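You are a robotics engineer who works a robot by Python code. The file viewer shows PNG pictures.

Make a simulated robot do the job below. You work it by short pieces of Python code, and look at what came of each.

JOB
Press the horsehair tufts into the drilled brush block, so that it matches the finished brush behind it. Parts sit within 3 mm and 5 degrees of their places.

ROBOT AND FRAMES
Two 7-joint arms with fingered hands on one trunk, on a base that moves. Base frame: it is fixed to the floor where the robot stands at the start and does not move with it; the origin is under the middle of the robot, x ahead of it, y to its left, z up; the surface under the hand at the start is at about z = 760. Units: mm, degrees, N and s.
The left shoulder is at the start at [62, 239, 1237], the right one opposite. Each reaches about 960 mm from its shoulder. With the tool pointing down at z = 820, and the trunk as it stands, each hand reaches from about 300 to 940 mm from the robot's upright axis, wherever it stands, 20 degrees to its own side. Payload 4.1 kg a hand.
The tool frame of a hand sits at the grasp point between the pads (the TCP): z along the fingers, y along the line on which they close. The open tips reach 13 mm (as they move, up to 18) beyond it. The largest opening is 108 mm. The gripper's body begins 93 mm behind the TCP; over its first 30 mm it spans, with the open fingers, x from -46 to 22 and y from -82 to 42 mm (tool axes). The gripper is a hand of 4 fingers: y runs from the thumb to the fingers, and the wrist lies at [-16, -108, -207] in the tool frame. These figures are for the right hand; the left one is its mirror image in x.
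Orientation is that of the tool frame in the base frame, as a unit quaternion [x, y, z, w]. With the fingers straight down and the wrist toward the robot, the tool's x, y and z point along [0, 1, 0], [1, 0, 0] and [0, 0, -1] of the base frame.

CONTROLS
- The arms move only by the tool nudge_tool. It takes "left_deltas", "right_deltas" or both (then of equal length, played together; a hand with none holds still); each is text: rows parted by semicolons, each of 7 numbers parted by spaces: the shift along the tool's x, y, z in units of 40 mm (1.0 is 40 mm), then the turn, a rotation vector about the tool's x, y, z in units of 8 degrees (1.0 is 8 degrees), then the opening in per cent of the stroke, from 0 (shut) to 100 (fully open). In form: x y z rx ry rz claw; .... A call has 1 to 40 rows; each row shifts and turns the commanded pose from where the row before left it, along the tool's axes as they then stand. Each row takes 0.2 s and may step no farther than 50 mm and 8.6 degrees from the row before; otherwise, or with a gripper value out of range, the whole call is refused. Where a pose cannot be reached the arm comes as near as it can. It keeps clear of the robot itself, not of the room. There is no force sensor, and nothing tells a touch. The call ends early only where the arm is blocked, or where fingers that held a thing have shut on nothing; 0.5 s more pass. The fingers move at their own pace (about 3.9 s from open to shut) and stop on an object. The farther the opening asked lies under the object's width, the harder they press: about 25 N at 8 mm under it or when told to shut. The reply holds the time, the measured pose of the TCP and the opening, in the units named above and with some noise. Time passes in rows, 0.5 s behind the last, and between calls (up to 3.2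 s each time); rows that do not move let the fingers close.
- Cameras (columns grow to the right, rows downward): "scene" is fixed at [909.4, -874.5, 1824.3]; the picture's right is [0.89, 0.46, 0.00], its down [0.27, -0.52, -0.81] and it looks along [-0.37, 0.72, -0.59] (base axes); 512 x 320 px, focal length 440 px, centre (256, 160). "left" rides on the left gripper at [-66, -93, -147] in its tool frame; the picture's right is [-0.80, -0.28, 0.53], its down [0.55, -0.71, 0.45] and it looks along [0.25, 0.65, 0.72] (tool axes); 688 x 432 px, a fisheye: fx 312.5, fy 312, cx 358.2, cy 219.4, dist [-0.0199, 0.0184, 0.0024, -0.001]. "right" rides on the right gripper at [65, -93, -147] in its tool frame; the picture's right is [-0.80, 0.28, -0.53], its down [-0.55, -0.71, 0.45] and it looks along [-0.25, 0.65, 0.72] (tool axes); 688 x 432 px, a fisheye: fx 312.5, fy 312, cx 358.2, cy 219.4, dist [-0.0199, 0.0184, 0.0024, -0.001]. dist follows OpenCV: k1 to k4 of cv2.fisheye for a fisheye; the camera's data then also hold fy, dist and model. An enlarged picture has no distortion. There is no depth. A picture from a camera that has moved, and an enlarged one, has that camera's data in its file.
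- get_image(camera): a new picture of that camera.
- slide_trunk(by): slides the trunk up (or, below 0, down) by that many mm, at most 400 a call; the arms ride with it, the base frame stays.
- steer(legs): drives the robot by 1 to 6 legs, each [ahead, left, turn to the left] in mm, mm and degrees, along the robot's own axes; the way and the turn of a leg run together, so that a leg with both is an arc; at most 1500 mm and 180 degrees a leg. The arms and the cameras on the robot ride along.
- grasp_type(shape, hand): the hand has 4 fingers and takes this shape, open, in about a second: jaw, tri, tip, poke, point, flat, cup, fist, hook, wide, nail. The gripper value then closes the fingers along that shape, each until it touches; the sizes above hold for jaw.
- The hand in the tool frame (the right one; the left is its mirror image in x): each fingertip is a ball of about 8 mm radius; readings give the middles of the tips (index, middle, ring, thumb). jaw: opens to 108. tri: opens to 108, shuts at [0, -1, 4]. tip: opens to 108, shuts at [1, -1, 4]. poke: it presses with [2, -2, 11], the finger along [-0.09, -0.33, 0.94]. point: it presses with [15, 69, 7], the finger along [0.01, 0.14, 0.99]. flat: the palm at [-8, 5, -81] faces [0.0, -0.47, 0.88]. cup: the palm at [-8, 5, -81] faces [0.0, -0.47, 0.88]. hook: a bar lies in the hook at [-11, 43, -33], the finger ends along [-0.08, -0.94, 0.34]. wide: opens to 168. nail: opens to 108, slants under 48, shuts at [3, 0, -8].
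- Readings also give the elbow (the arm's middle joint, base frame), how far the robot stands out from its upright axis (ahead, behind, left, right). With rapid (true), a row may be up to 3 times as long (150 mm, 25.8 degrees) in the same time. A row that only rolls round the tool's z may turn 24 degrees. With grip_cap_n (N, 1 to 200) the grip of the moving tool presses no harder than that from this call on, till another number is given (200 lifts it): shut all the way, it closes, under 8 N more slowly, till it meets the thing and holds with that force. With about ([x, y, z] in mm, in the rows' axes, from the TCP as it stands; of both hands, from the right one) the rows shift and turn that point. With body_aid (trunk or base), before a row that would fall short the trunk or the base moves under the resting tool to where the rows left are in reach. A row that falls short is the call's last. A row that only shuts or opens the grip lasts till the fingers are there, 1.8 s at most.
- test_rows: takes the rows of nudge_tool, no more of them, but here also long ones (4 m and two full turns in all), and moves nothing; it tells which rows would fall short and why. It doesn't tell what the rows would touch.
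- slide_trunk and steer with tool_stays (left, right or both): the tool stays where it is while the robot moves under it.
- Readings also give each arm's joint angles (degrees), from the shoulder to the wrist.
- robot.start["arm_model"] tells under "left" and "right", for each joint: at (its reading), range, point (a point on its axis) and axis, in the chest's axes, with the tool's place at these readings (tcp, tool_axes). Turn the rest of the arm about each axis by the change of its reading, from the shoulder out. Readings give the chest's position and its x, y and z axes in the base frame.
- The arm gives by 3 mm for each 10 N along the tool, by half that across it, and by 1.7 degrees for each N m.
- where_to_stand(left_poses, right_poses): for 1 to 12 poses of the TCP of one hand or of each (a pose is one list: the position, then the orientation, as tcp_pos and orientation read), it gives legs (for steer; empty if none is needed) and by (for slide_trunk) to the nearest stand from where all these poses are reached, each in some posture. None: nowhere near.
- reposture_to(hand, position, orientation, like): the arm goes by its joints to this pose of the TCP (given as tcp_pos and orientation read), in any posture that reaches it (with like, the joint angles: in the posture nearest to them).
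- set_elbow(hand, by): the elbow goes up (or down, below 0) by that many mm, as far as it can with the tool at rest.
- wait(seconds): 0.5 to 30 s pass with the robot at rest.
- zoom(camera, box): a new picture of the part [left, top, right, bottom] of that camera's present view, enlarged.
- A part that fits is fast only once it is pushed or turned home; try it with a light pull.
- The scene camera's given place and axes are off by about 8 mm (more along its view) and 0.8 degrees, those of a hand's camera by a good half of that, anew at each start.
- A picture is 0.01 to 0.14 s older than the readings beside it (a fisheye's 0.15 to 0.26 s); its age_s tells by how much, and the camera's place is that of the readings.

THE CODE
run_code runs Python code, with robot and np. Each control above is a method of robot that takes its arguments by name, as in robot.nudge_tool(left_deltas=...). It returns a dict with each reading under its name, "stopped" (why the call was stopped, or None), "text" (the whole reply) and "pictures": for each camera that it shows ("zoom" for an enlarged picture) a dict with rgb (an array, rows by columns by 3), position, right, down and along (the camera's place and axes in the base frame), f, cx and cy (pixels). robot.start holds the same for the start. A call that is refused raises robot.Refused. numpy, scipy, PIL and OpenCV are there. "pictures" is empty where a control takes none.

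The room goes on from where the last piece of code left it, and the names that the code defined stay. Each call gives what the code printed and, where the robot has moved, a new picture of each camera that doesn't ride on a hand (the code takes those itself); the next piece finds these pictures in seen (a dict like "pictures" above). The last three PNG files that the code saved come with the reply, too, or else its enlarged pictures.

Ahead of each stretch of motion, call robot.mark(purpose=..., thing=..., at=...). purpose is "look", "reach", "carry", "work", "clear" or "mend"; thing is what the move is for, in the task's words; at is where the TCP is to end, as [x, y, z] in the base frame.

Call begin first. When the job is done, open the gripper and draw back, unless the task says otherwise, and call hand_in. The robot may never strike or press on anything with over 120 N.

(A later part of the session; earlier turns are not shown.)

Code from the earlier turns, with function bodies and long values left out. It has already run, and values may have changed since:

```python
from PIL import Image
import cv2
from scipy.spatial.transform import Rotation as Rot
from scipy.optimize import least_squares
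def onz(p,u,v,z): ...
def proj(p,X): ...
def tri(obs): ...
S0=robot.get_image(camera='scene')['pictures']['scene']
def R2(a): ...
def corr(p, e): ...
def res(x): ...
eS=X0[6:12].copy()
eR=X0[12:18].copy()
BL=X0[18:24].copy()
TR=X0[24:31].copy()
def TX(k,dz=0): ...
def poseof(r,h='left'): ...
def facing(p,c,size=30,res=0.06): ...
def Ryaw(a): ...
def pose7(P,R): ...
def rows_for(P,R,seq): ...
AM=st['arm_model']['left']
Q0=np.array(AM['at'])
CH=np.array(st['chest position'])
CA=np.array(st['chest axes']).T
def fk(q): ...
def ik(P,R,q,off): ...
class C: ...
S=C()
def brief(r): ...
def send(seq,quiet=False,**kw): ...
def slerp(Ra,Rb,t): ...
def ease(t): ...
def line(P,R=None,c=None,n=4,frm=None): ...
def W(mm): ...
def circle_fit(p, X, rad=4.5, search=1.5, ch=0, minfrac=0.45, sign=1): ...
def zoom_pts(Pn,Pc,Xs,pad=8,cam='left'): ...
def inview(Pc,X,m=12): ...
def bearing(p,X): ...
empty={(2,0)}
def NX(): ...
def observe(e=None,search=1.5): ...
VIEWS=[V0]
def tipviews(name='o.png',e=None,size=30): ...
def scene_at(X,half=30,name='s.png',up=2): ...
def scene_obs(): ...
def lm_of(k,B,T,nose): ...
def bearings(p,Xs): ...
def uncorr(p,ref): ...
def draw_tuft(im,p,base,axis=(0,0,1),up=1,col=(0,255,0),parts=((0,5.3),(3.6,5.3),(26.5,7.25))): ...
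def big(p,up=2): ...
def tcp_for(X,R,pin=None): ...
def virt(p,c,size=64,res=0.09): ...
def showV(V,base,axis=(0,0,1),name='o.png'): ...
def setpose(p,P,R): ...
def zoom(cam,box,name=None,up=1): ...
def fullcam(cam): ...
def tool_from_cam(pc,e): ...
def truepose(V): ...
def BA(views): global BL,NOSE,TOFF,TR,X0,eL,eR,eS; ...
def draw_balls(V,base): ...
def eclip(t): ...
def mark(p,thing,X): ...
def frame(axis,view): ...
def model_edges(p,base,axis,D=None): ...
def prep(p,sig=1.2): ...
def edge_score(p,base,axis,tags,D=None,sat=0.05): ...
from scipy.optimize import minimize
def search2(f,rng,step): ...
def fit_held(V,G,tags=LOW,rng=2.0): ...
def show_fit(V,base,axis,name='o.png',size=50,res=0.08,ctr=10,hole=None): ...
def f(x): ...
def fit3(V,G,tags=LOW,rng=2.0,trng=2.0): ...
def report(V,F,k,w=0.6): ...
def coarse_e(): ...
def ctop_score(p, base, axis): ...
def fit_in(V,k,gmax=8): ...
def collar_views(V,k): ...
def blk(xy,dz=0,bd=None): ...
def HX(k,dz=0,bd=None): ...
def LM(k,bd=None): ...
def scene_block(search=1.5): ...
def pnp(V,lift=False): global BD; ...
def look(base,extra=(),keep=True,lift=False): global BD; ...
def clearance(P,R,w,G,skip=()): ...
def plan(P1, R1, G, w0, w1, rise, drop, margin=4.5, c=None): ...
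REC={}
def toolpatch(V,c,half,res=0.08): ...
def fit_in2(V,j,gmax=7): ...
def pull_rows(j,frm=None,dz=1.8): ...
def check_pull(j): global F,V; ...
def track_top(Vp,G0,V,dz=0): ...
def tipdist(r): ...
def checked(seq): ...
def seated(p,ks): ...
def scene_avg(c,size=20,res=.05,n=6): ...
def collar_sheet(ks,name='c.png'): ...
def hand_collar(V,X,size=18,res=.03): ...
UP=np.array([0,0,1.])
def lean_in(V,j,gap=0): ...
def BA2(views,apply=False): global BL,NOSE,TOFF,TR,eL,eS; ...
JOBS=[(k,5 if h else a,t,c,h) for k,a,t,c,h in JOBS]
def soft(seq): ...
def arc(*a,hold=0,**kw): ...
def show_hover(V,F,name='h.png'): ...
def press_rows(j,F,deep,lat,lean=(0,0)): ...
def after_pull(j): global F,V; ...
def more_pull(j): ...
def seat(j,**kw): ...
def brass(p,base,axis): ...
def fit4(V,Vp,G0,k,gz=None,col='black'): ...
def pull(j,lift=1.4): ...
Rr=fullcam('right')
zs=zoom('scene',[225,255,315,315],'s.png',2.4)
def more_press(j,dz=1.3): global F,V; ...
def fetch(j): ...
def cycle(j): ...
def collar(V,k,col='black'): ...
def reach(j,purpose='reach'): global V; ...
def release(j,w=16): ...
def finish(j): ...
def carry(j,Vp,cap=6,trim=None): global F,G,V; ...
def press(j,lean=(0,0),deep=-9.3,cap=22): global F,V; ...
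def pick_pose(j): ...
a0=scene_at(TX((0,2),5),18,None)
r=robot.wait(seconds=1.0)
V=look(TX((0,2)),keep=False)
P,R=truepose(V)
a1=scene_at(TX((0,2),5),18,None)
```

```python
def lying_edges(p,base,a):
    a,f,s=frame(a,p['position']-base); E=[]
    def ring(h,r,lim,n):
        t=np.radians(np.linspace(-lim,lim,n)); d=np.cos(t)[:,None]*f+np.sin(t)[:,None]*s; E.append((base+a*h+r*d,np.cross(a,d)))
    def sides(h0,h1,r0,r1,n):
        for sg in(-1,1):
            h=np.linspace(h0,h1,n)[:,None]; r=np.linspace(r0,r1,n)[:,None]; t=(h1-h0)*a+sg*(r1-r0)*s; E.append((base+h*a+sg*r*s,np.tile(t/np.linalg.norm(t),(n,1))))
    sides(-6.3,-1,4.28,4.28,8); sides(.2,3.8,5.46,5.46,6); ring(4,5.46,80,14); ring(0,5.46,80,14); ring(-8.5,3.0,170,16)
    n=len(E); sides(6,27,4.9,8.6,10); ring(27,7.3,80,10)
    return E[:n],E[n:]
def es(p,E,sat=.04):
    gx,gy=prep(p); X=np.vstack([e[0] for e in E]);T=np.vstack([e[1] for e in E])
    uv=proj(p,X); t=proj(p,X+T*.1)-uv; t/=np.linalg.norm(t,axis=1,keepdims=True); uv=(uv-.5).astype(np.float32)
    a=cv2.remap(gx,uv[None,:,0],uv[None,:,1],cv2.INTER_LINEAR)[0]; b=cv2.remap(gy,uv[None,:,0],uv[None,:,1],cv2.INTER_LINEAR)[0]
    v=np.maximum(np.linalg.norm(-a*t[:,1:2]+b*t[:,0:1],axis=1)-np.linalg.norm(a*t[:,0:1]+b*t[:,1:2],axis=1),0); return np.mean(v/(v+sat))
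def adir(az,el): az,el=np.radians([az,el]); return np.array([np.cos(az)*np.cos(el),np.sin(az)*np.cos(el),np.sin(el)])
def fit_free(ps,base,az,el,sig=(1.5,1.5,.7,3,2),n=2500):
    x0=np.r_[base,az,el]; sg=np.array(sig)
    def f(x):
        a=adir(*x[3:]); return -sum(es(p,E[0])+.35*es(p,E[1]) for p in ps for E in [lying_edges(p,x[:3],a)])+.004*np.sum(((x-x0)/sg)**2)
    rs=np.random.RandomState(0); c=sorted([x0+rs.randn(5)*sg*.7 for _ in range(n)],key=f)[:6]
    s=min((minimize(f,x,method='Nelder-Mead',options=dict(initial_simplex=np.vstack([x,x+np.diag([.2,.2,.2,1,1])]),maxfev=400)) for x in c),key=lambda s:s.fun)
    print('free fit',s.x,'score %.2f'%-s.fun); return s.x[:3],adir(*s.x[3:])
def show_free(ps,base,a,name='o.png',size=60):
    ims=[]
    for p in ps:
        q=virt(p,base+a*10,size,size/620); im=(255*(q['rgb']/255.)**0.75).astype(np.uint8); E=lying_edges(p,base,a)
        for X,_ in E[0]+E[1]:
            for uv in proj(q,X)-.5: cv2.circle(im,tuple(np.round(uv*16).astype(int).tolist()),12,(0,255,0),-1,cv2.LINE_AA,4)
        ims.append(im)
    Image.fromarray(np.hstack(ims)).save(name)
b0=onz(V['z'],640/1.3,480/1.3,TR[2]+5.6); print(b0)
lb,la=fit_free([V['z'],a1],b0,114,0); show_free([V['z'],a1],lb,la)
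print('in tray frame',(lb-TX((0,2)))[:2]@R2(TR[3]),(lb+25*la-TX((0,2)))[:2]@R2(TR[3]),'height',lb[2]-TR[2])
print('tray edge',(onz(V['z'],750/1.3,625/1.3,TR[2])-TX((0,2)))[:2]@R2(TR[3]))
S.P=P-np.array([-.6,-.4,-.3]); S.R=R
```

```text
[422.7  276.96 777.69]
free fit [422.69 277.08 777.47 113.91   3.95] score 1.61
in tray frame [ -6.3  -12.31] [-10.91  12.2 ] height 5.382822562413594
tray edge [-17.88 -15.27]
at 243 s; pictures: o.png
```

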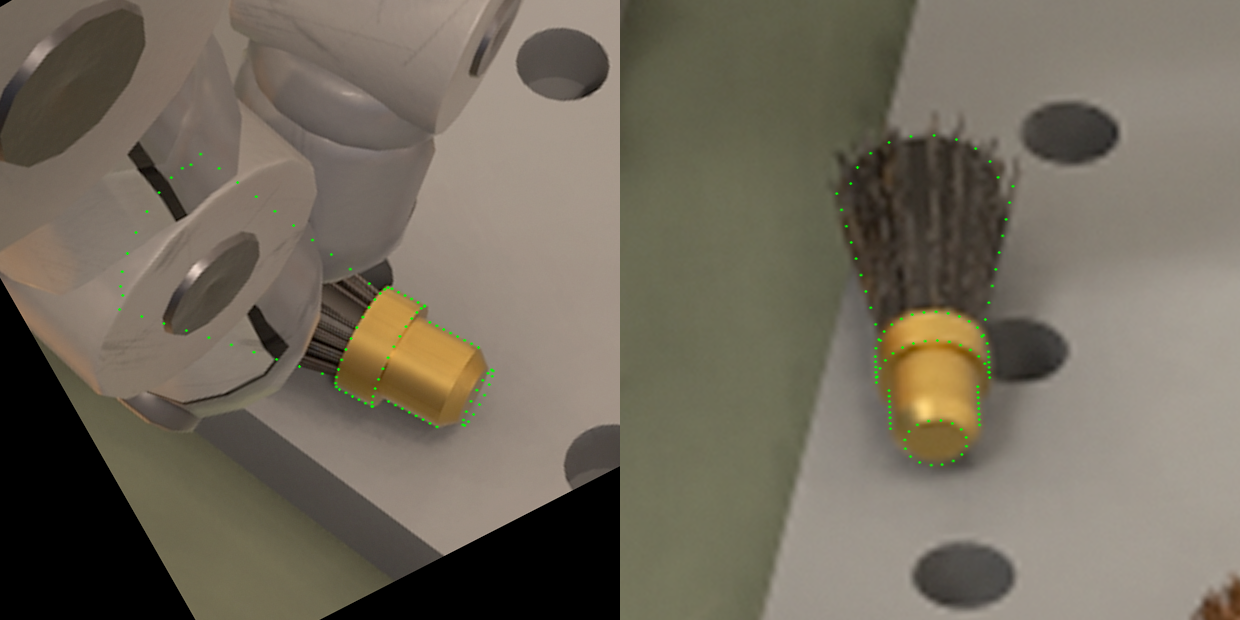

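```python
ZT=758.0
def seg(a,b,r0,r1,n): return [(np.array(a)+(np.array(b)-np.array(a))*t,r0+(r1-r0)*t) for t in np.linspace(0,1,n)]
HAND={'thumb':seg((1,-24,-14),(3,-34,-45),11.5,13,3)+seg((3,-34,-45),(4,-35,-90),15,19,3),
'index':seg((-1,24,-11),(-2,30,-35),10.5,11.5,3)+seg((-2,30,-35),(-12,28,-85),11,13,4),
'middle':[((10,-4.5,-56),8),((10,8,-40),11.5),((12,34,-44),12)],'ring':[((27,-8,-66),8),((28,3,-48),11.5),((33,29,-50),12)],
'palm':[((x,y,z),20) for x in(-4,14,31) for y,z in((18,-100),(-10,-115),(-35,-130))],
'flange':[((16+33*np.cos(t),-66-33*np.sin(t)*.796,-152+33*np.sin(t)*.606),14) for t in np.arange(0,6.28,.52)],
'wrist':[((16,-108,-207),68)],'camera':[((-68,-102,-155),24),((-40,-80,-150),10)]}
HN=[n for n in HAND for _ in HAND[n]]; HC=np.array([b[0] for n in HAND for b in HAND[n]],float); HR=np.array([b[1] for n in HAND for b in HAND[n]])
def boxd(C_,c,yaw,half,ztop):
    q=np.abs((C_[:,:2]-c)@R2(yaw))-half; q=np.c_[q,C_[:,2]-ztop]; return np.linalg.norm(np.maximum(q,0),axis=1)+np.minimum(q.max(1),0)
def cyld(C_,c,r,ztop):
    q=np.c_[np.linalg.norm(C_[:,:2]-c,axis=1)-r,C_[:,2]-ztop]; return np.linalg.norm(np.maximum(q,0),axis=1)+np.minimum(q.max(1),0)
Sc=corr(S0,eS)
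print('black wheel',onz(Sc,288.5,236,795),'discs',onz(Sc,237.5,226,780),onz(Sc,201.5,312,780),'sign',onz(Sc,380.5,185,1000),onz(corr(Rr,eR),212,315,ZT),tri([(Sc,380,185),(corr(Rr,eR),266,184)]),'spindle',tri([(corr(zs,eS),226/2.4,628/2.4),(corr(Rr,eR),510,401)]),onz(corr(Rr,eR),411,404,ZT+8))
mc=np.array([462.6,136.5])+R2(13.3)@np.array([94,0])
WORLD={'table':lambda C_:boxd(C_,BL[:2]+R2(13.3)@np.array([190,-500]),13.3,np.array([255,760]),ZT),
'tufts':lambda C_:boxd(C_,BL[:2],BL[3],np.array([28,72]),814),'block':lambda C_:boxd(C_,HX((1,2))[:2],BL[3],np.array([38,100]),785),
'tray':lambda C_:boxd(C_,TR[:2],TR[3],np.array([54,120]),TR[2]),'brown':lambda C_:cyld(C_,TX((1,0))[:2],9,802)+(1000 if (1,0) in empty else 0),
'model':lambda C_:boxd(C_,mc,13.3,np.array([73,28]),808),'modelb':lambda C_:boxd(C_,mc,13.3,np.array([110,32]),780),
'black':lambda C_:cyld(C_,np.array([535,12]),56,800),'white':lambda C_:np.minimum(cyld(C_,np.array([562.4,-109]),50,785),cyld(C_,np.array([562.4,-109]),21,794)),
'tan':lambda C_:np.minimum(cyld(C_,np.array([592.8,-237.2]),56,789),cyld(C_,np.array([592.8,-237.2]),22,798))}
def hand_clear(P,R):
    C_=P+HC@R.T; best=(1e9,)
    for n,f in WORLD.items():
        d=f(C_)-HR; i=d.argmin()
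        if d[i]<best[0]: best=(round(float(d[i]),1),HN[i],n)
    return best
def Rl(ax,deg): return Rot.from_rotvec(np.radians(deg)*np.array(ax,float)).as_matrix()
def lying_grasp(lb,la,h,th,roll,dz):
    az=np.degrees(np.arctan2(la[1],la[0])); R=Ryaw(az-90)@Rl([0,1,0],th); R=Rl(la,-roll)@R
    return lb+la*h+[0,0,dz]-R@np.array([0,-.2,3.3]),R
CH2=np.array(S.r['chest position'])-CH
q0=np.array(S.r['left_joint angles'])
for th in (-25,-30,-35,-40):
    Pg,Rg=lying_grasp(lb,la,21,th,5,.9); q,e,el=ik(Pg,Rg,q0,CH2); print('pick',th,Rg[:,1],hand_clear(Pg,Rg),q.round(0),round(e,1),el.round(0))
    if th in(-30,-35):
        Gt=(lb-Pg)@Rg; w=np.cross(la,UP); Ru=Rl(w/np.linalg.norm(w),np.degrees(np.arccos(la[2])))@Rg
        for t in((1,3),(1,5),(0,3)):
            for dy in(-20,0,20):
                Rp=Rl(UP,dy)@Ru; Pp=TX(t)-Rp@Gt; q2,e,el=ik(Pp,Rp,q0,CH2); print('   place',t,dy,hand_clear(Pp,Rp),q2.round(0),round(e,1),el.round(0))
```

```text
black wheel [531.44  23.99 795.  ] discs [358.32  -2.9  780.  ] [ 436.29 -331.57  780.  ] sign [ 755.96  156.9  1000.  ] [642.41  73.85 758.  ] (array([ 758.41,  122.83, 1025.34]), [np.float64(1.179800836695417), np.float64(1.1798008366954784)]) spindle (array([ 635.04, -399.28, 1030.24]), [np.float64(30.342023314707525), np.float64(30.342023314707443)]) [ 666.92 -399.81  766.  ]
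pick -25 [0.91 0.4  0.09] (0.8, 'thumb', 'tufts') [-23.  20. -18. 103.  -5. -28.  58.] 0.0 [ -63.  354. 1053.]
pick -30 [0.91 0.4  0.09] (-0.2, 'thumb', 'tufts') [-24.  22. -18. 101.  -0. -23.  58.] 0.0 [ -64.  366. 1057.]
   place (1, 3) -20 (17.7, 'index', 'tray') [ -1.  21. -46.  82. -51. -79.  43.] 0.0 [  85.  352. 1028.]
   place (1, 3) 0 (17.7, 'index', 'tray') [  5.  13. -42.  73. -46. -93.  48.] 0.0 [ 132.  304. 1021.]
   place (1, 3) 20 (-6.5, 'camera', 'model') [  13.    8.  -37.   62.  -37. -104.   56.] 0.0 [ 186.  268. 1029.]
   place (1, 5) -20 (-5.6, 'camera', 'tufts') [ -5.  27. -43.  85. -50. -73.  44.] 0.0 [  59.  393. 1044.]
   place (1, 5) 0 (17.7, 'index', 'tray') [  2.  20. -39.  77. -44. -89.  47.] 0.0 [ 106.  347. 1028.]
   place (1, 5) 20 (9.3, 'camera', 'brown') [   9.   14.  -35.   67.  -37. -101.   54.] 0.0 [ 161.  312. 1028.]
   place (0, 3) -20 (10.1, 'thumb', 'tufts') [ -5.  21. -47.  85. -54. -80.  43.] 0.0 [  56.  351. 1028.]
   place (0, 3) 0 (17.7, 'index', 'tray') [  1.  13. -43.  77. -48. -94.  48.] 0.0 [ 101.  304. 1018.]
   place (0, 3) 20 (17.7, 'index', 'tray') [   8.    8.  -37.   68.  -41. -106.   56.] 0.0 [ 152.  269. 1020.]
pick -35 [0.91 0.4  0.09] (-1.0, 'thumb', 'tufts') [-24.  25. -19. 100.   5. -17.  59.] 0.0 [ -63.  381. 1063.]
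   place (1, 3) -20 (18.8, 'index', 'tray') [ -2.  22. -44.  85. -48. -76.  42.] 0.0 [  76.  358. 1030.]
   place (1, 3) 0 (18.8, 'index', 'tray') [  4.  14. -40.  77. -44. -91.  48.] 0.0 [ 120.  311. 1021.]
   place (1, 3) 20 (8.1, 'camera', 'model') [  11.    9.  -35.   67.  -37. -102.   57.] 0.0 [ 172.  276. 1026.]
   place (1, 5) -20 (4.1, 'camera', 'tufts') [ -6.  28. -41.  88. -46. -71.  43.] 0.0 [  51.  399. 1047.]
   place (1, 5) 0 (18.8, 'index', 'tray') [ -0.  20. -37.  81. -42. -86.  47.] 0.0 [  95.  354. 1030.]
   place (1, 5) 20 (18.8, 'index', 'tray') [  7.  15. -33.  72. -36. -99.  55.] 0.0 [ 147.  319. 1027.]
   place (0, 3) -20 (12.0, 'thumb', 'tufts') [ -6.  22. -45.  89. -51. -77.  43.] 0.0 [  47.  358. 1031.]
   place (0, 3) 0 (18.8, 'index', 'tray') [ -1.  14. -41.  81. -47. -92.  48.] 0.0 [  89.  310. 1018.]
   place (0, 3) 20 (18.8, 'index', 'tray') [   6.    9.  -36.   72.  -41. -104.   56.] 0.0 [ 138.  275. 1018.]
pick -40 [0.91 0.4  0.09] (-1.3, 'thumb', 'tufts') [-23.  27. -21.  98.   8. -11.  61.] 0.0 [ -60.  397. 1069.]
at 243 s; pictures: none, as the robot has not moved
```

```python
P,R=truepose(V); ph=scene_at(P+[-30,0,90],75,None); im=big(ph,2.6)
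for c,r_ in zip(HC,HR):
    X=P+R@c; uv=proj(ph,X)*2.6; rr=r_*ph['f']/((X-ph['position'])@ph['along'])*2.6
    cv2.circle(im,(int(uv[0]),int(uv[1])),int(rr),(0,255,0),1,cv2.LINE_AA)
Image.fromarray(im).save('s.png')
pw=corr(zoom('scene',[225,125,395,231]),eS)
for nm,a,b in (('thumb MCP hub',(385,273),(132,690)),('thumb IP hub',(408,332),(442,650))):
    X,e=tri([(pw,a[0]/2.6,a[1]/2.6),(V['z'],b[0]/1.3,b[1]/1.3)]); print(nm,(X-P)@R,e)
```

```text
thumb MCP hub [-11.99 -31.22 -51.52] [np.float64(0.8671492288729125), np.float64(0.8671492288728405)]
thumb IP hub [-10.36 -19.39 -18.83] [np.float64(0.17689338541564695), np.float64(0.17689338541564295)]
at 243 s; pictures: s.png
```

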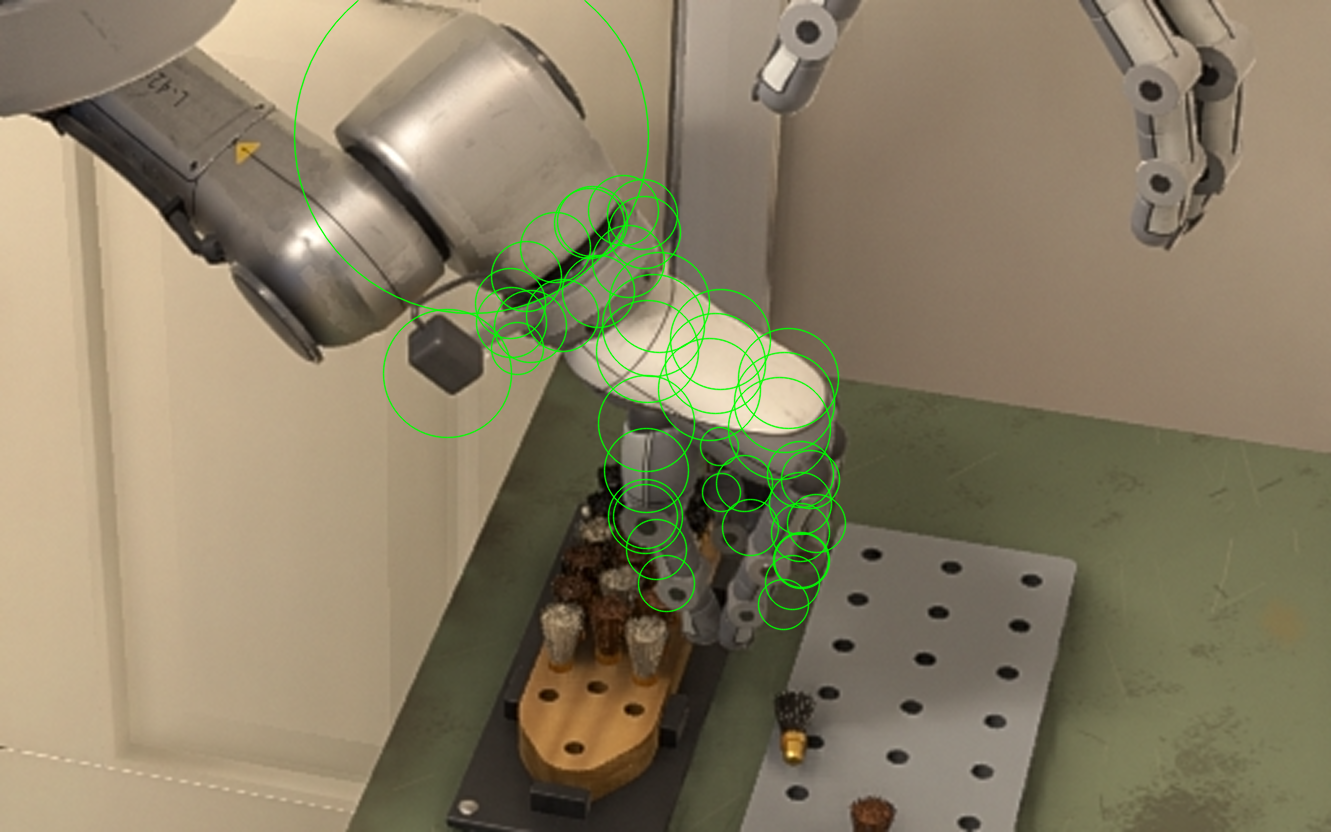

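```python
HAND['thumb']=[((0,-27,-19),11.5),((1,-31.5,-35),10),((1,-36,-52),13)]+seg((2,-38,-68),(4,-36,-92),13,14,2)
HAND['wrist']=[((16,-108,-207),58)]; HAND['palm'].append(((10,-55,-128),20))
HN=[n for n in HAND for _ in HAND[n]]; HC=np.array([b[0] for n in HAND for b in HAND[n]],float); HR=np.array([b[1] for n in HAND for b in HAND[n]])
WORLD['black']=lambda C_:cyld(C_,np.array([531.5,24]),57,800)
WORLD['discs']=lambda C_:boxd(C_,np.array([397,-167]),13.3,np.array([32,205]),792)
WORLD['spindle']=lambda C_:cyld(C_,np.array([655,-400]),40,1080)
def arm_clear(q):
    p,R,pts=fk(q); Rj=np.eye(3)
    for i in range(5): Rj=Rj@Rot.from_rotvec(np.array(AM['axis'][i])*np.radians(q[i]-Q0[i])).as_matrix()
    h=pts[5]+65*Rj@np.array(AM['axis'][5]); C_=np.array([h+(pts[4]-h)*t for t in np.linspace(0,1,5)]+[pts[3]])@CA.T+CH+CH2; rr=np.array([55,50,50,52,55,85])
    return min((round(float((f(C_)-rr).min()),1),n) for n,f in WORLD.items())
for th,roll in ((-30,5),(-35,3),(-40,3)):
    Pg,Rg=lying_grasp(lb,la,21,th,roll,1.2); q,e,el=ik(Pg,Rg,q0,CH2); print('pick',th,hand_clear(Pg,Rg),arm_clear(q),q.round(0),round(e,1),el.round(0))
    Gt=(lb-Pg)@Rg; w=np.cross(la,UP); Ru=Rl(w/np.linalg.norm(w),np.degrees(np.arccos(la[2])))@Rg
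    for t,dy in(((1,3),0),((1,4),0),((0,3),0),((0,3),10),((0,2),0)):
        Rp=Rl(UP,dy)@Ru; Pp=TX(t)-Rp@Gt; q2,e,el=ik(Pp,Rp,q0,CH2); print('   place',t,dy,hand_clear(Pp,Rp),arm_clear(q2),q2.round(0),round(e,1))
    print(robot.test_rows(left_deltas=rows_for(S.P,S.R,[(Pg,Rg,18),(Pg+[0,0,45],Rg,0),(Pp+[0,0,20],Rp,0),(Pp,Rp,0)]))['text'])
```

```text
pick -30 (2.4, 'thumb', 'tufts') (76.6, 'tufts') [-24.  22. -18. 101.   0. -23.  58.] 0.0 [ -64.  366. 1058.]
   place (1, 3) 0 (17.7, 'index', 'tray') (58.7, 'table') [  5.  13. -42.  73. -46. -93.  48.] 0.0
   place (1, 4) 0 (17.7, 'index', 'tray') (43.4, 'tufts') [  3.  16. -41.  75. -45. -91.  47.] 0.0
   place (0, 3) 0 (17.7, 'index', 'tray') (58.7, 'table') [  1.  13. -43.  77. -48. -94.  48.] 0.0
   place (0, 3) 10 (17.7, 'index', 'tray') (52.2, 'discs') [   5.   10.  -40.   72.  -45. -101.   52.] 0.0
   place (0, 2) 0 (9.7, 'index', 'brown') (41.4, 'discs') [  3.  10. -44.  74. -49. -96.  49.] 0.0
every row is in reach
left fingertips at the last pose, as now bent (base frame): [[432.0, 291.0, 790.0], [438.0, 245.0, 834.0], [434.0, 247.0, 854.0], [420.0, 286.0, 792.0]]
pick -35 (2.3, 'thumb', 'tufts') (73.4, 'tufts') [-23.  26. -20. 101.   7. -19.  59.] 0.0 [ -60.  388. 1065.]
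   place (1, 3) 0 (18.8, 'index', 'tray') (69.7, 'tufts') [  4.  14. -40.  76. -43. -92.  49.] 0.0
   place (1, 4) 0 (18.8, 'index', 'tray') (51.9, 'tufts') [  2.  17. -38.  79. -43. -90.  48.] 0.0
   place (0, 3) 0 (18.8, 'index', 'tray') (73.2, 'table') [ -0.  13. -41.  81. -46. -93.  49.] 0.0
   place (0, 3) 10 (18.8, 'index', 'tray') (66.5, 'discs') [   3.   10.  -38.   76.  -43. -100.   53.] 0.0
   place (0, 2) 0 (15.2, 'index', 'brown') (55.6, 'discs') [  2.  10. -42.  78. -47. -95.  50.] 0.0
every row is in reach
left fingertips at the last pose, as now bent (base frame): [[432.0, 291.0, 790.0], [438.0, 249.0, 838.0], [434.0, 252.0, 857.0], [420.0, 286.0, 792.0]]
pick -40 (0.3, 'thumb', 'tufts') (66.2, 'tufts') [-23.  28. -21.  98.  10. -13.  61.] 0.0 [ -57.  403. 1071.]
   place (1, 3) 0 (19.8, 'index', 'tray') (73.1, 'tufts') [  3.  14. -38.  80. -42. -89.  49.] 0.0
   place (1, 4) 0 (19.8, 'index', 'tray') (58.7, 'tufts') [  1.  18. -37.  83. -40. -87.  49.] 0.0
   place (0, 3) 0 (19.8, 'index', 'tray') (78.3, 'tufts') [ -2.  14. -39.  84. -44. -91.  49.] 0.0
   place (0, 3) 10 (19.8, 'index', 'tray') (82.3, 'discs') [  1.  11. -36.  80. -42. -97.  53.] 0.0
   place (0, 2) 0 (19.8, 'index', 'tray') (71.8, 'discs') [  0.  11. -41.  82. -45. -93.  50.] 0.0
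every row is in reach
left fingertips at the last pose, as now bent (base frame): [[432.0, 291.0, 790.0], [437.0, 253.0, 842.0], [431.0, 258.0, 860.0], [420.0, 286.0, 792.0]]
at 243 s; pictures: scene
```

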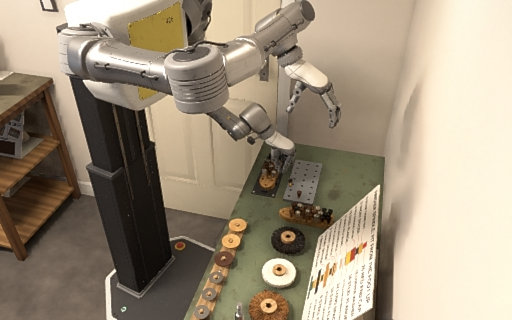

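```python
def path_clear(seq):
    pts=[(S.P,S.R)]+[s[:2] for s in seq]; o=[]
    for (a,Ra),(b,Rb) in zip(pts[:-1],pts[1:]): o+=[hand_clear(a+(b-a)*t,slerp(Ra,Rb,t)) for t in(.5,1)]
    return min(o)
def glide(P1,R1,n,nh,z0=0,c=None,h0=0,nz=None):
    # sideways and turn over rows h0..h0+nh, height over rows z0..z0+nz
    seq=[]; nz=nz or n-z0
    for i in range(1,n+1):
        h=eclip((i-h0)/nh); P=S.P+(P1-S.P)*h; P[2]=S.P[2]+(P1[2]-S.P[2])*eclip((i-z0)/nz); seq.append((P,slerp(S.R,R1,h),S.c if c is None else c))
    return seq
Pg,Rg=lying_grasp(lb,la,21,-30,3,1.4); BI=np.array([-.6,-.4,-.3])
seq=glide(Pg+[0,0,13]-BI,Rg,9,7,2,c=W(20)); seq=soft(seq); seq+=[seq[-1]]*2
print(path_clear(seq)); checked(seq)
mark('mend','black horsehair tuft',Pg)
r=send(seq); print(r['left_joint angles'],r['left_elbow'])
def look_free(c,size=26):
    V=look(np.array(c)-[0,0,10],extra=[np.array(c)+np.array([a,b,h])*size for a in(-1,1) for b in(-1,1) for h in(-.4,.4)],keep=False); return V
V=look_free(lb+la*12); lb,la=fit_free([V['z'],V['s']],lb,113.9,3.9,sig=(.6,.6,.4,1.5,1.5),n=600); show_free([V['z'],V['s']],lb,la,size=75)
P,R=truepose(V); print((lb+21*la-P)@R,la@R)
scene_at(P+[-25,10,20],36,'s.png');
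```

```text
(13.0, 'thumb', 'tufts')
t 246.1 tcp [414.4 297.6 795.2] err [ 0.21 -0.56 -1.28] rot [-0.21 -0.27 -0.21] w 17.9 tips [0.4, 18.4, 5.4] [1.0, -18.7, 2.1] stop None
[-23.9, 23.2, -18.0, 105.2, 3.0, -27.0, 56.9] [-67.1, 375.9, 1063.3]
pnp 10 3 cost 2 [-0.96  0.3   0.36 -0.05 -0.11 -0.14] block [ 0.05  0.54  0.   -0.   -0.    0.45]
free fit [422.7  277.23 777.33 114.12   5.34] score 1.58
[ 6.76 -0.95 16.34] [ 0.81 -0.   -0.58]
at 246 s; pictures: scene, o.png, s.png
```

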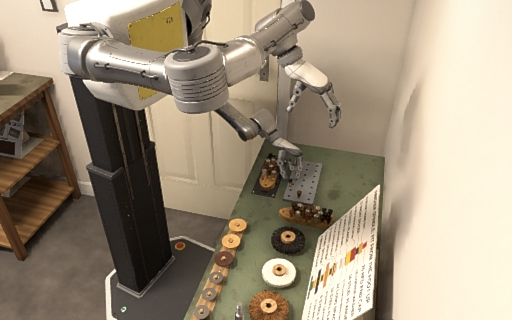

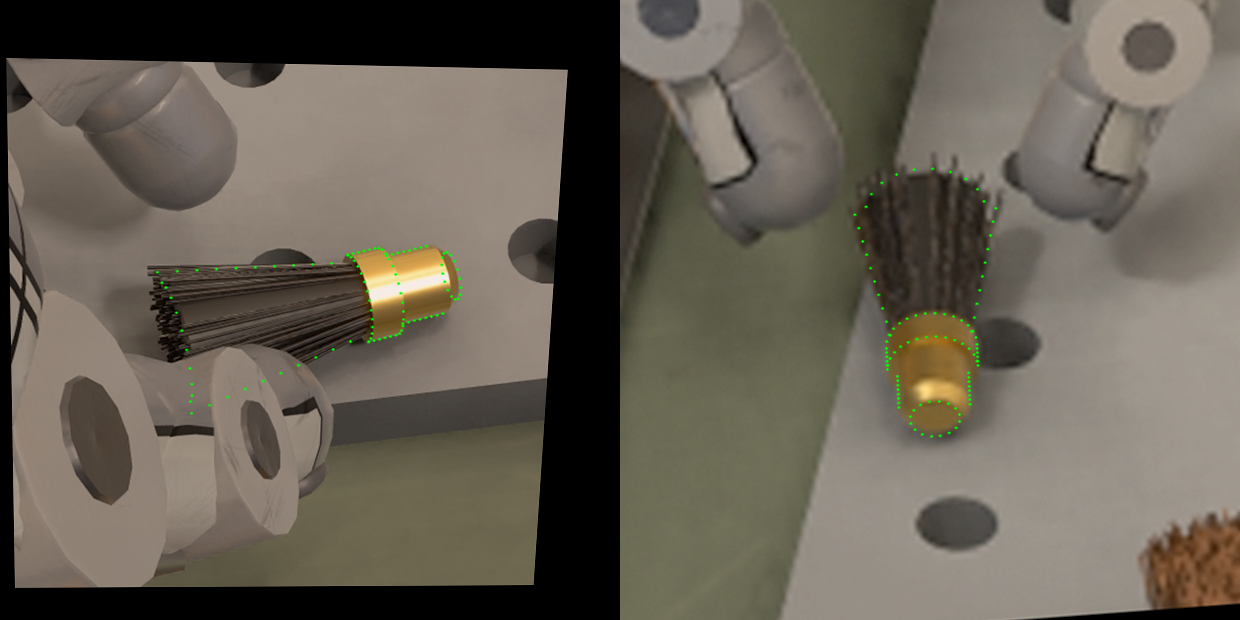

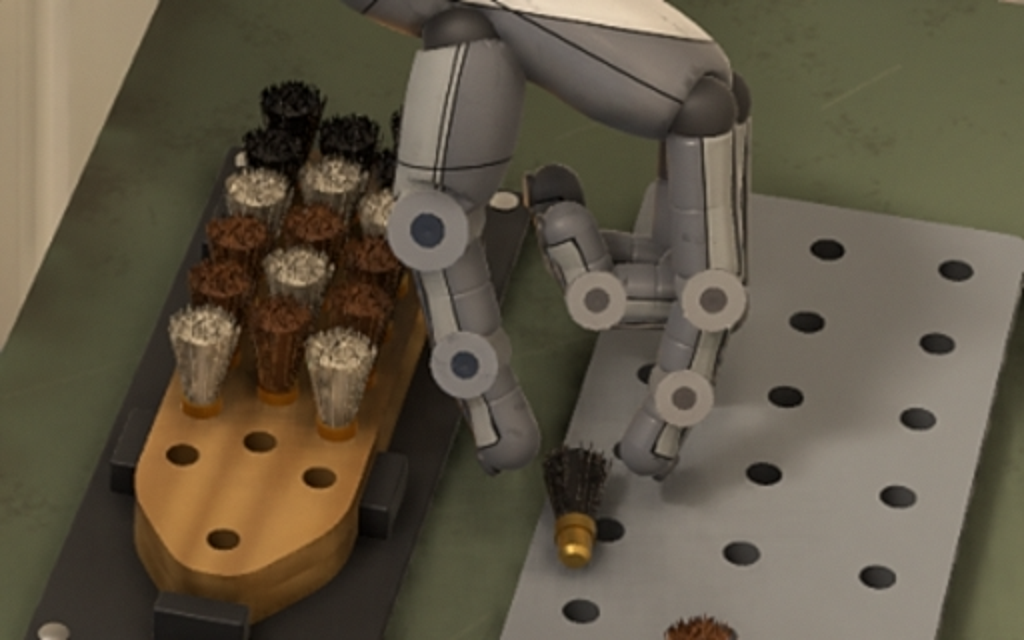

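```python
Pg,_=lying_grasp(lb,la,21,-30,3,0.9); Pg=Pg+S.R[:,1]*0.1
P1=Pg-(V['tP']-V['cP'])
r=send(line(P1,n=4)+[(P1,S.R,S.c),(P1,S.R,0)],grip_cap_n=6)
V=look_free(lb+la*12); lb2,la2=fit_free([V['z'],V['s']],lb,114.1,5,sig=(.8,.8,.6,2.5,2.5),n=900); show_free([V['z'],V['s']],lb2,la2,size=65)
P,R=truepose(V); Gb=(lb2-P)@R; Ga=la2@R; print(Gb+21*Ga,Ga)
```

```text
t 248.5 tcp [416.1 297.7 785.9] err [1.51 0.12 3.2 ] rot [-0.09 -0.48 -0.15] w 8.2 tips [-0.2, 12.5, 5.3] [0.3, -13.7, 3.6] stop None
pnp 10 3 cost 5 [ 0.08  0.41  2.42  0.02 -0.32 -0.13] block [ 0.05  0.55  0.   -0.   -0.    0.45]
free fit [422.59 277.36 777.15 111.65   6.86] score 1.52
[ 1.64 -0.6   5.32] [ 0.8   0.04 -0.6 ]
at 248 s; pictures: scene, o.png
```

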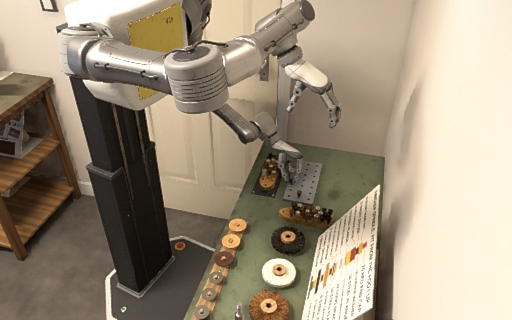

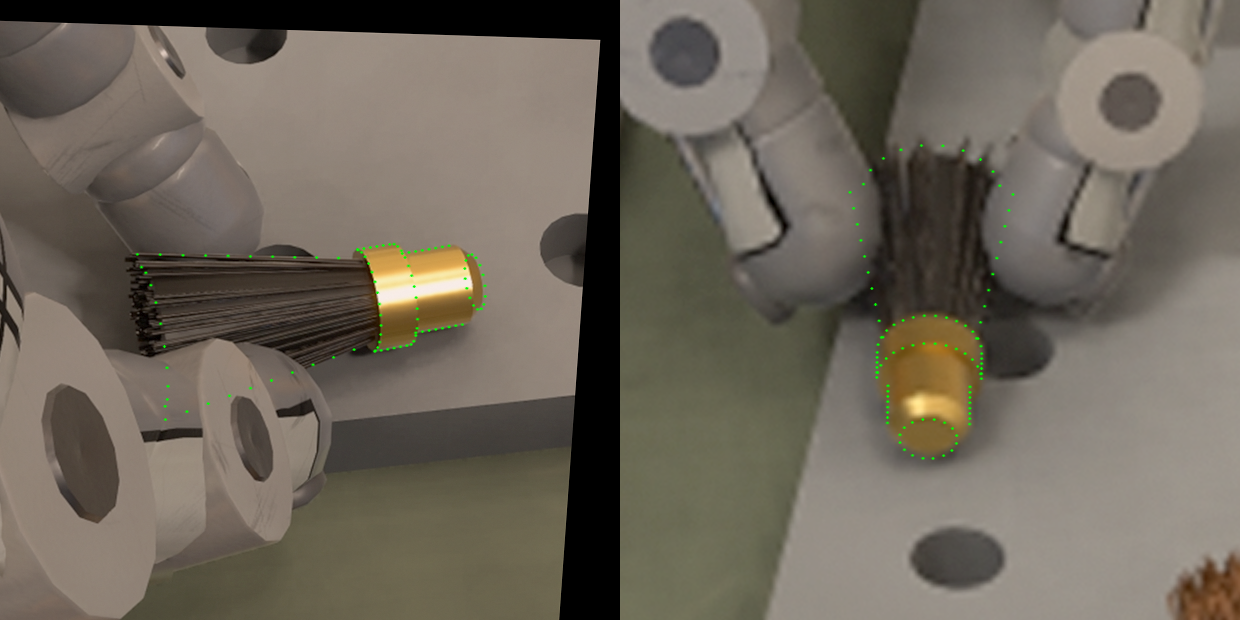

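```python
def upright(R,Ga,yaw=0):
    a=R@Ga; w=np.cross(a,UP); return Rl(UP,yaw)@Rl(w/np.linalg.norm(w),np.degrees(np.arccos(a[2])))@R
th_=(1,3)
Ru=upright(S.R,Ga); Ph=TX(th_,14)-Ru@Gb-BI; print(Ph-S.P)
seq=[]; N=19
for i in range(1,N+1):
    h=eclip((i-3)/16); Pi=S.P+(Ph-S.P)*h; Pi[2]=S.P[2]+(Ph[2]+4-S.P[2])*eclip(i/8)-4*eclip((i-14)/5); seq.append((Pi,slerp(S.R,Ru,h),0))
print(path_clear(seq),min((p+r_@(Gb-8.5*Ga))[2]-TR[2] for p,r_,_ in seq[3:]))
seq+=[seq[-1]]*2; checked(seq)
mark('mend','black horsehair tuft',Ph)
r=send(seq); print(r['left_joint angles'],r['left_elbow'])
V=look(TX(th_,14),extra=[TX(th_,-8)],keep=False); P,R=truepose(V); print(list(V['obs']))
show_free([V['z'],V['s']],P+R@Gb,R@Ga,size=70); Image.fromarray(big(V['cam'])).save('l.png')
```

```text
[41.47 29.88 26.59]
(5.3, 'thumb', 'tufts') 5.7999999999999545
t 252.8 tcp [457.2 326.8 808.8] err [ 1.14 -0.67 -0.48] rot [-0.37 -0.07  0.14] w 7.1 tips [-0.2, 12.5, 5.3] [0.0, -14.3, 2.6] stop None
[2.3, 11.8, -37.5, 77.9, -50.1, -90.5, 46.4] [108.7, 299.7, 1017.4]
pnp 16 0 cost 4 [ 0.13 -0.93 -0.26 -0.22 -0.08  0.14] block [ 0.05  0.55  0.   -0.   -0.    0.45]
[('t', (0, 2)), ('t', (0, 5)), ('t', (1, 3)), ('t', (0, 1)), ('t', (0, 4)), ('t', (0, 3)), ('t', (1, 4)), ('t', (2, 2)), ('t', (1, 2)), ('t', (1, 1)), ('t', (2, 3)), ('t', (2, 5)), ('t', (1, 5)), ('t', (2, 4)), ('t', (0, 0)), ('t', (2, 0))]
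at 253 s; pictures: scene, o.png, l.png
```

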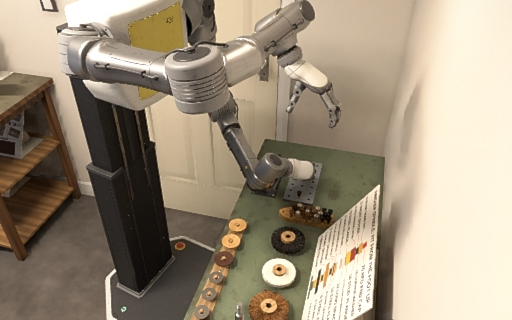

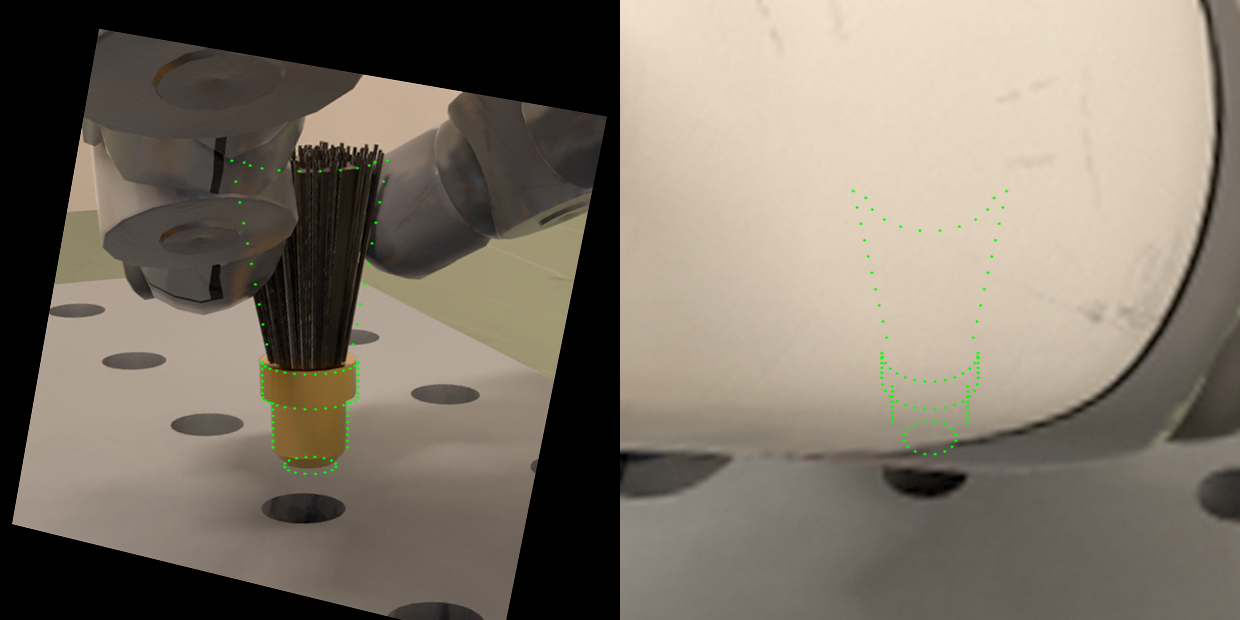

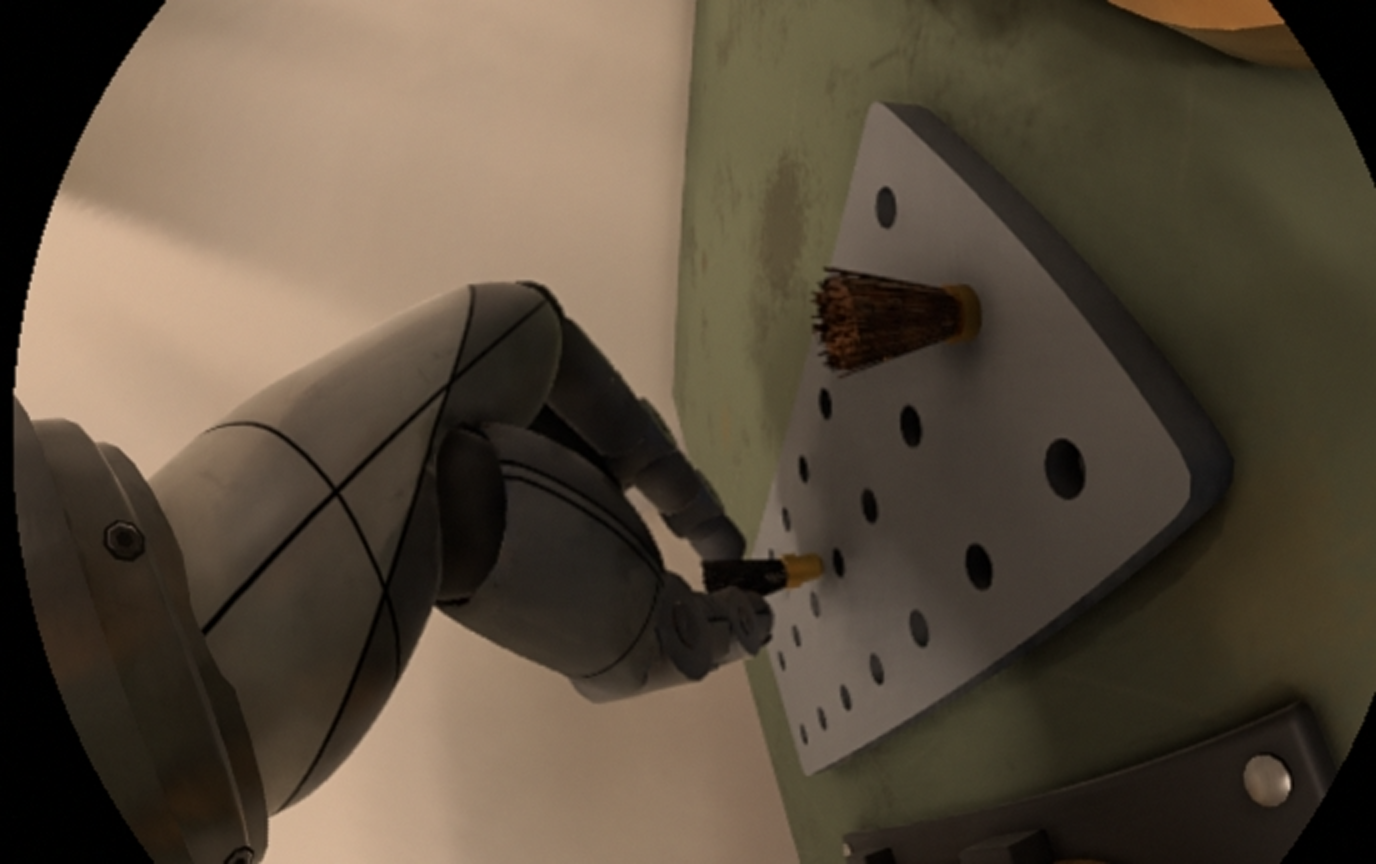

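```python
def right_pnp():
    Pn=fullcam('right'); Pc=corr(Pn,eR); obs={}
    ks=[('t',k) for k in empty if inview(Pc,TX(k),8)]
    while ks:
        u0=proj(Pc,LM(ks[0])); grp=[k for k in ks if np.abs(proj(Pc,LM(k))-u0).max()<40]; ks=[k for k in ks if k not in grp]
        pz=corr(zoom_pts(Pn,Pc,[LM(k) for k in grp],10,'right'),eR)
        for k in grp:
            f=circle_fit(pz,LM(k),4.95,search=4.5,minfrac=.7)
            if f: obs[k]=(bearing(pz,f[0]),f[0]-LM(k))
    print({k[1]:o[1][:2].round(1).tolist() for k,o in obs.items()})
    def f(d):
        b,n=bearings(corr(Pn,eR+d),[LM(k) for k in obs]); return np.r_[d[:3]/1.5,d[3:]/.2,((b-np.array([o[0] for o in obs.values()]))*n/.1).ravel()]
    return Pn,eR+(least_squares(f,np.zeros(6),loss='soft_l1').x if obs else 0)
Pn,eR2=right_pnp(); pr=corr(zoom_pts(Pn,corr(Pn,eR2),[TX(th_,20)],28,'right'),eR2)
show_free([V['z'],pr],P+R@Gb,R@Ga,size=70)
```

```text
{(0, 4): [-0.2, -2.7], (0, 3): [-0.2, -2.5], (1, 4): [-0.4, -2.7], (2, 5): [-0.5, -2.9], (1, 5): [-0.4, -2.9], (2, 6): [-0.5, -3.0], (2, 0): [-0.4, -2.2]}
at 253 s; pictures: o.png
```

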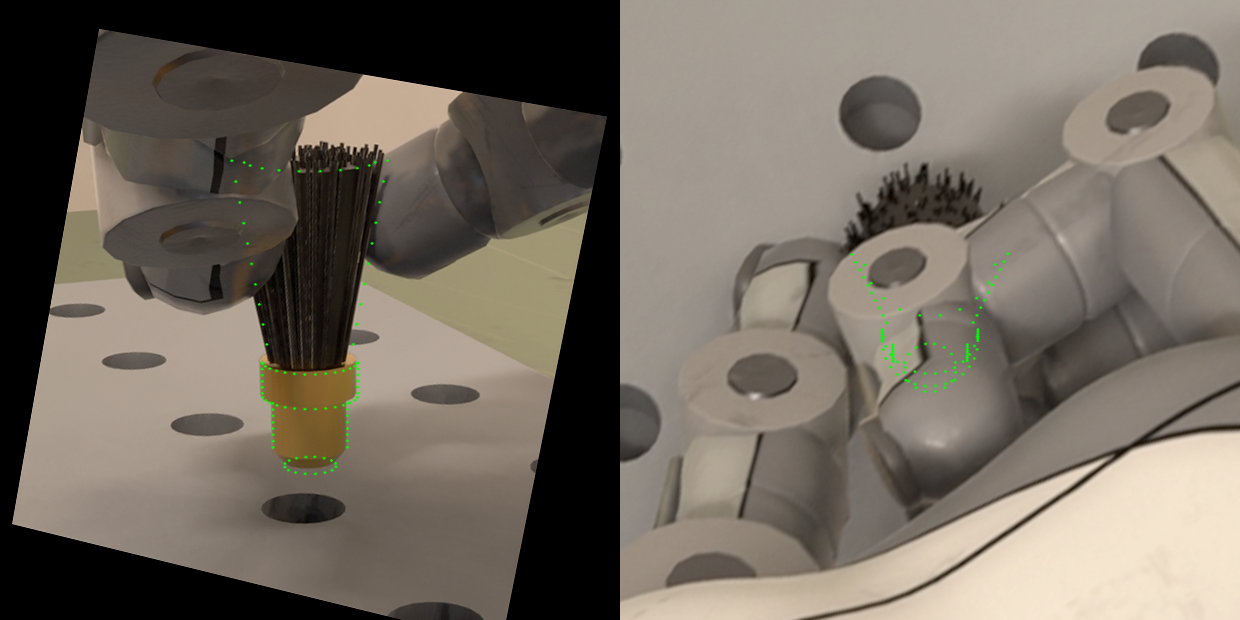

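```python
def fit_tool(V,Gb,Ga,sp=.7,sa=2.,dprior=0.):
    P,R=truepose(V); b0=P+R@Gb; a0=R@Ga; d=b0-V['z']['position']; d/=np.linalg.norm(d); b0=b0+d*dprior
    e1=np.cross(a0,d);e1/=np.linalg.norm(e1);e2=np.cross(d,e1)
    def pose(x):
        a=a0+np.radians(x[2])*e1; return b0+x[0]*e1+x[1]*e2,a/np.linalg.norm(a)
    sg=np.array([sp,sp,sa])
    def f(x):
        E=lying_edges(V['z'],*pose(x)); return -(es(V['z'],E[0])+.35*es(V['z'],E[1]))+.003*np.sum((x/sg)**2)
    rs=np.random.RandomState(0); x=min([rs.randn(3)*sg for _ in range(800)],key=f)
    s=minimize(f,x,method='Nelder-Mead',options=dict(initial_simplex=np.vstack([x,x+np.diag([.15,.15,.7])]))); print('in-hand fit',s.x,'%.2f'%-s.fun); return pose(s.x)
b,a=fit_tool(V,Gb,Ga,dprior=.7); off=b-7*a-TX(th_)+[0,0,7]; print(off,np.degrees(a[:2])); Gb=(b-P)@R; Ga=a@R
P1=S.P-off+[0,0,0.4]
seq=[(S.P-off*[1,1,0]-[0,0,2],S.R,0)]; seq+=line(P1,n=5,frm=seq[0]); r=send(seq+[seq[-1]]*2)
V=look(TX(th_,3),keep=False); P,R=truepose(V); b,a=fit_tool(V,Gb,Ga); print(b-TX(th_),np.degrees(a[:2]))
pr=corr(zoom_pts(Pn,corr(Pn,eR2),[TX(th_,20)],28,'right'),eR2); show_free([V['z'],pr],TX(th_),UP,size=70)
```

```text
in-hand fit [0.2  0.31 1.58] 0.73
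[ 0.88  0.11 14.12] [-1.64  0.48]
t 254.5 tcp [456.6 326.8 793.4] err [ 1.42 -0.56 -2.17] rot [-0.03 -0.31  0.19] w 7.0 tips [-0.2, 12.5, 5.3] [0.0, -14.3, 2.6] stop None
pnp 13 0 cost 7 [-0.06 -1.51 -0.62 -0.05 -0.45  0.19] block [ 0.05  0.55  0.   -0.   -0.    0.45]
in-hand fit [ 0.22  0.16 -1.18] 0.58
[-0.46 -0.38  0.18] [-0.85  0.13]
at 255 s; pictures: scene, o.png
```

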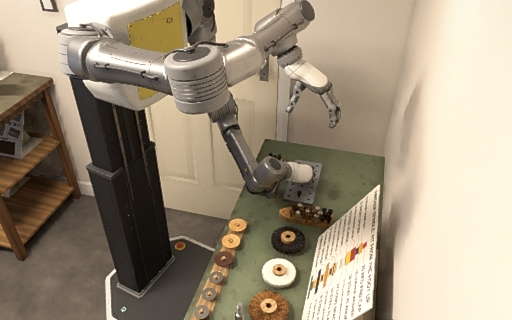

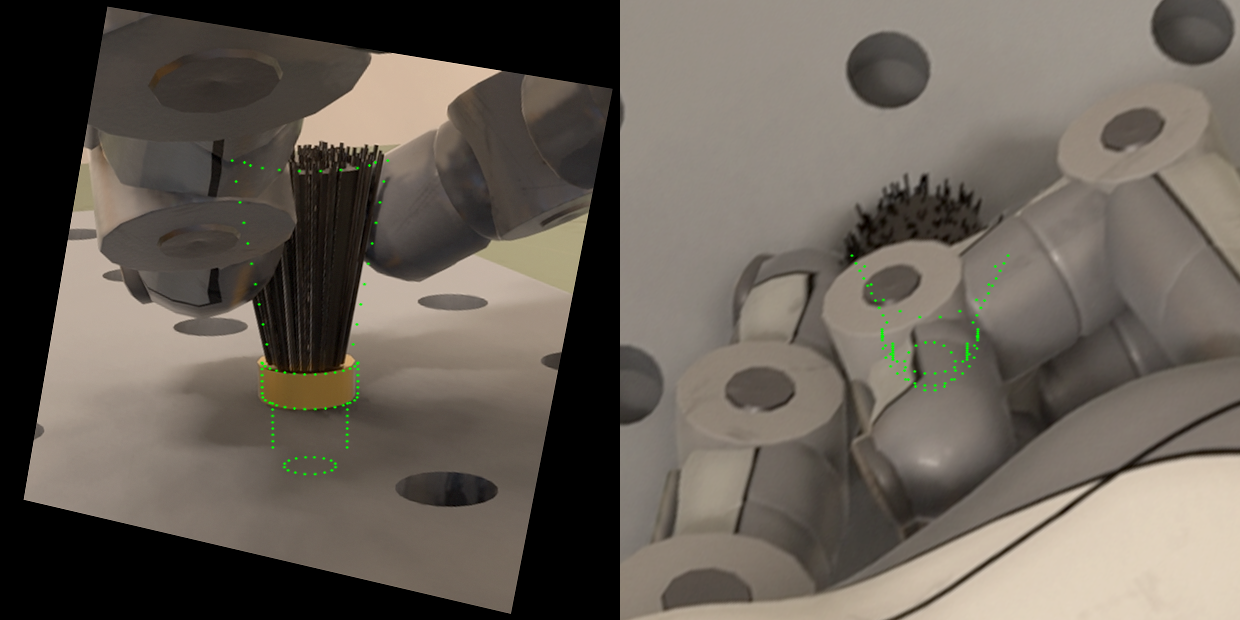

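```python
empty.discard(th_); lost2=REC.pop(17); JOBS[17]=((1,0),5,th_,'black',1)
R1=Ryaw(BL[3]+5); G=np.array([2.3,-0.2,29.0]); P1=TX(th_)+[-.3,-.2,0]-R1@G-np.array([-.4,-.9,-.4])
mark('mend','black horsehair tuft',P1)
seq=[(S.P,S.R,W(20))]+line(P1,R1,W(20),n=11); seq+=[seq[-1]]*2; print(path_clear(seq)); checked(seq)
r=send(seq); print(r['left_joint angles'],r['left_elbow'])
V=look(TX(th_)); P,R=truepose(V)
d,s=search2(lambda d:edge_score(V['z'],TX(th_)+np.r_[d,0],UP,('ctop','cbot','cside')),1.2,.1); print(d,s,'tuft in tool',(TX(th_)+np.r_[d,0]-P)@R); draw_balls(V,TX(th_)+np.r_[d,0])
```

```text
(19.7, 'index', 'tray')
t 258.3 tcp [454.5 330.5 799.8] err [ 0.23  0.07 -1.69] rot [ 0.05 -0.32 -0.05] w 18.9 tips [-0.3, 18.0, 4.5] [1.7, -19.0, 2.8] stop None
[-12.3, 22.1, -21.9, 104.5, -11.7, -57.6, 49.3] [11.7, 371.7, 1039.5]
pnp 15 4 cost 3 [-0.85 -0.73 -0.09  0.06 -0.17 -0.07] block [ 0.05  0.54  0.    0.   -0.    0.46]
[-0.29 -0.53] 0.5295034209232787 tuft in tool [ 1.67 -0.01 29.31]
at 258 s; pictures: scene, o.png
```

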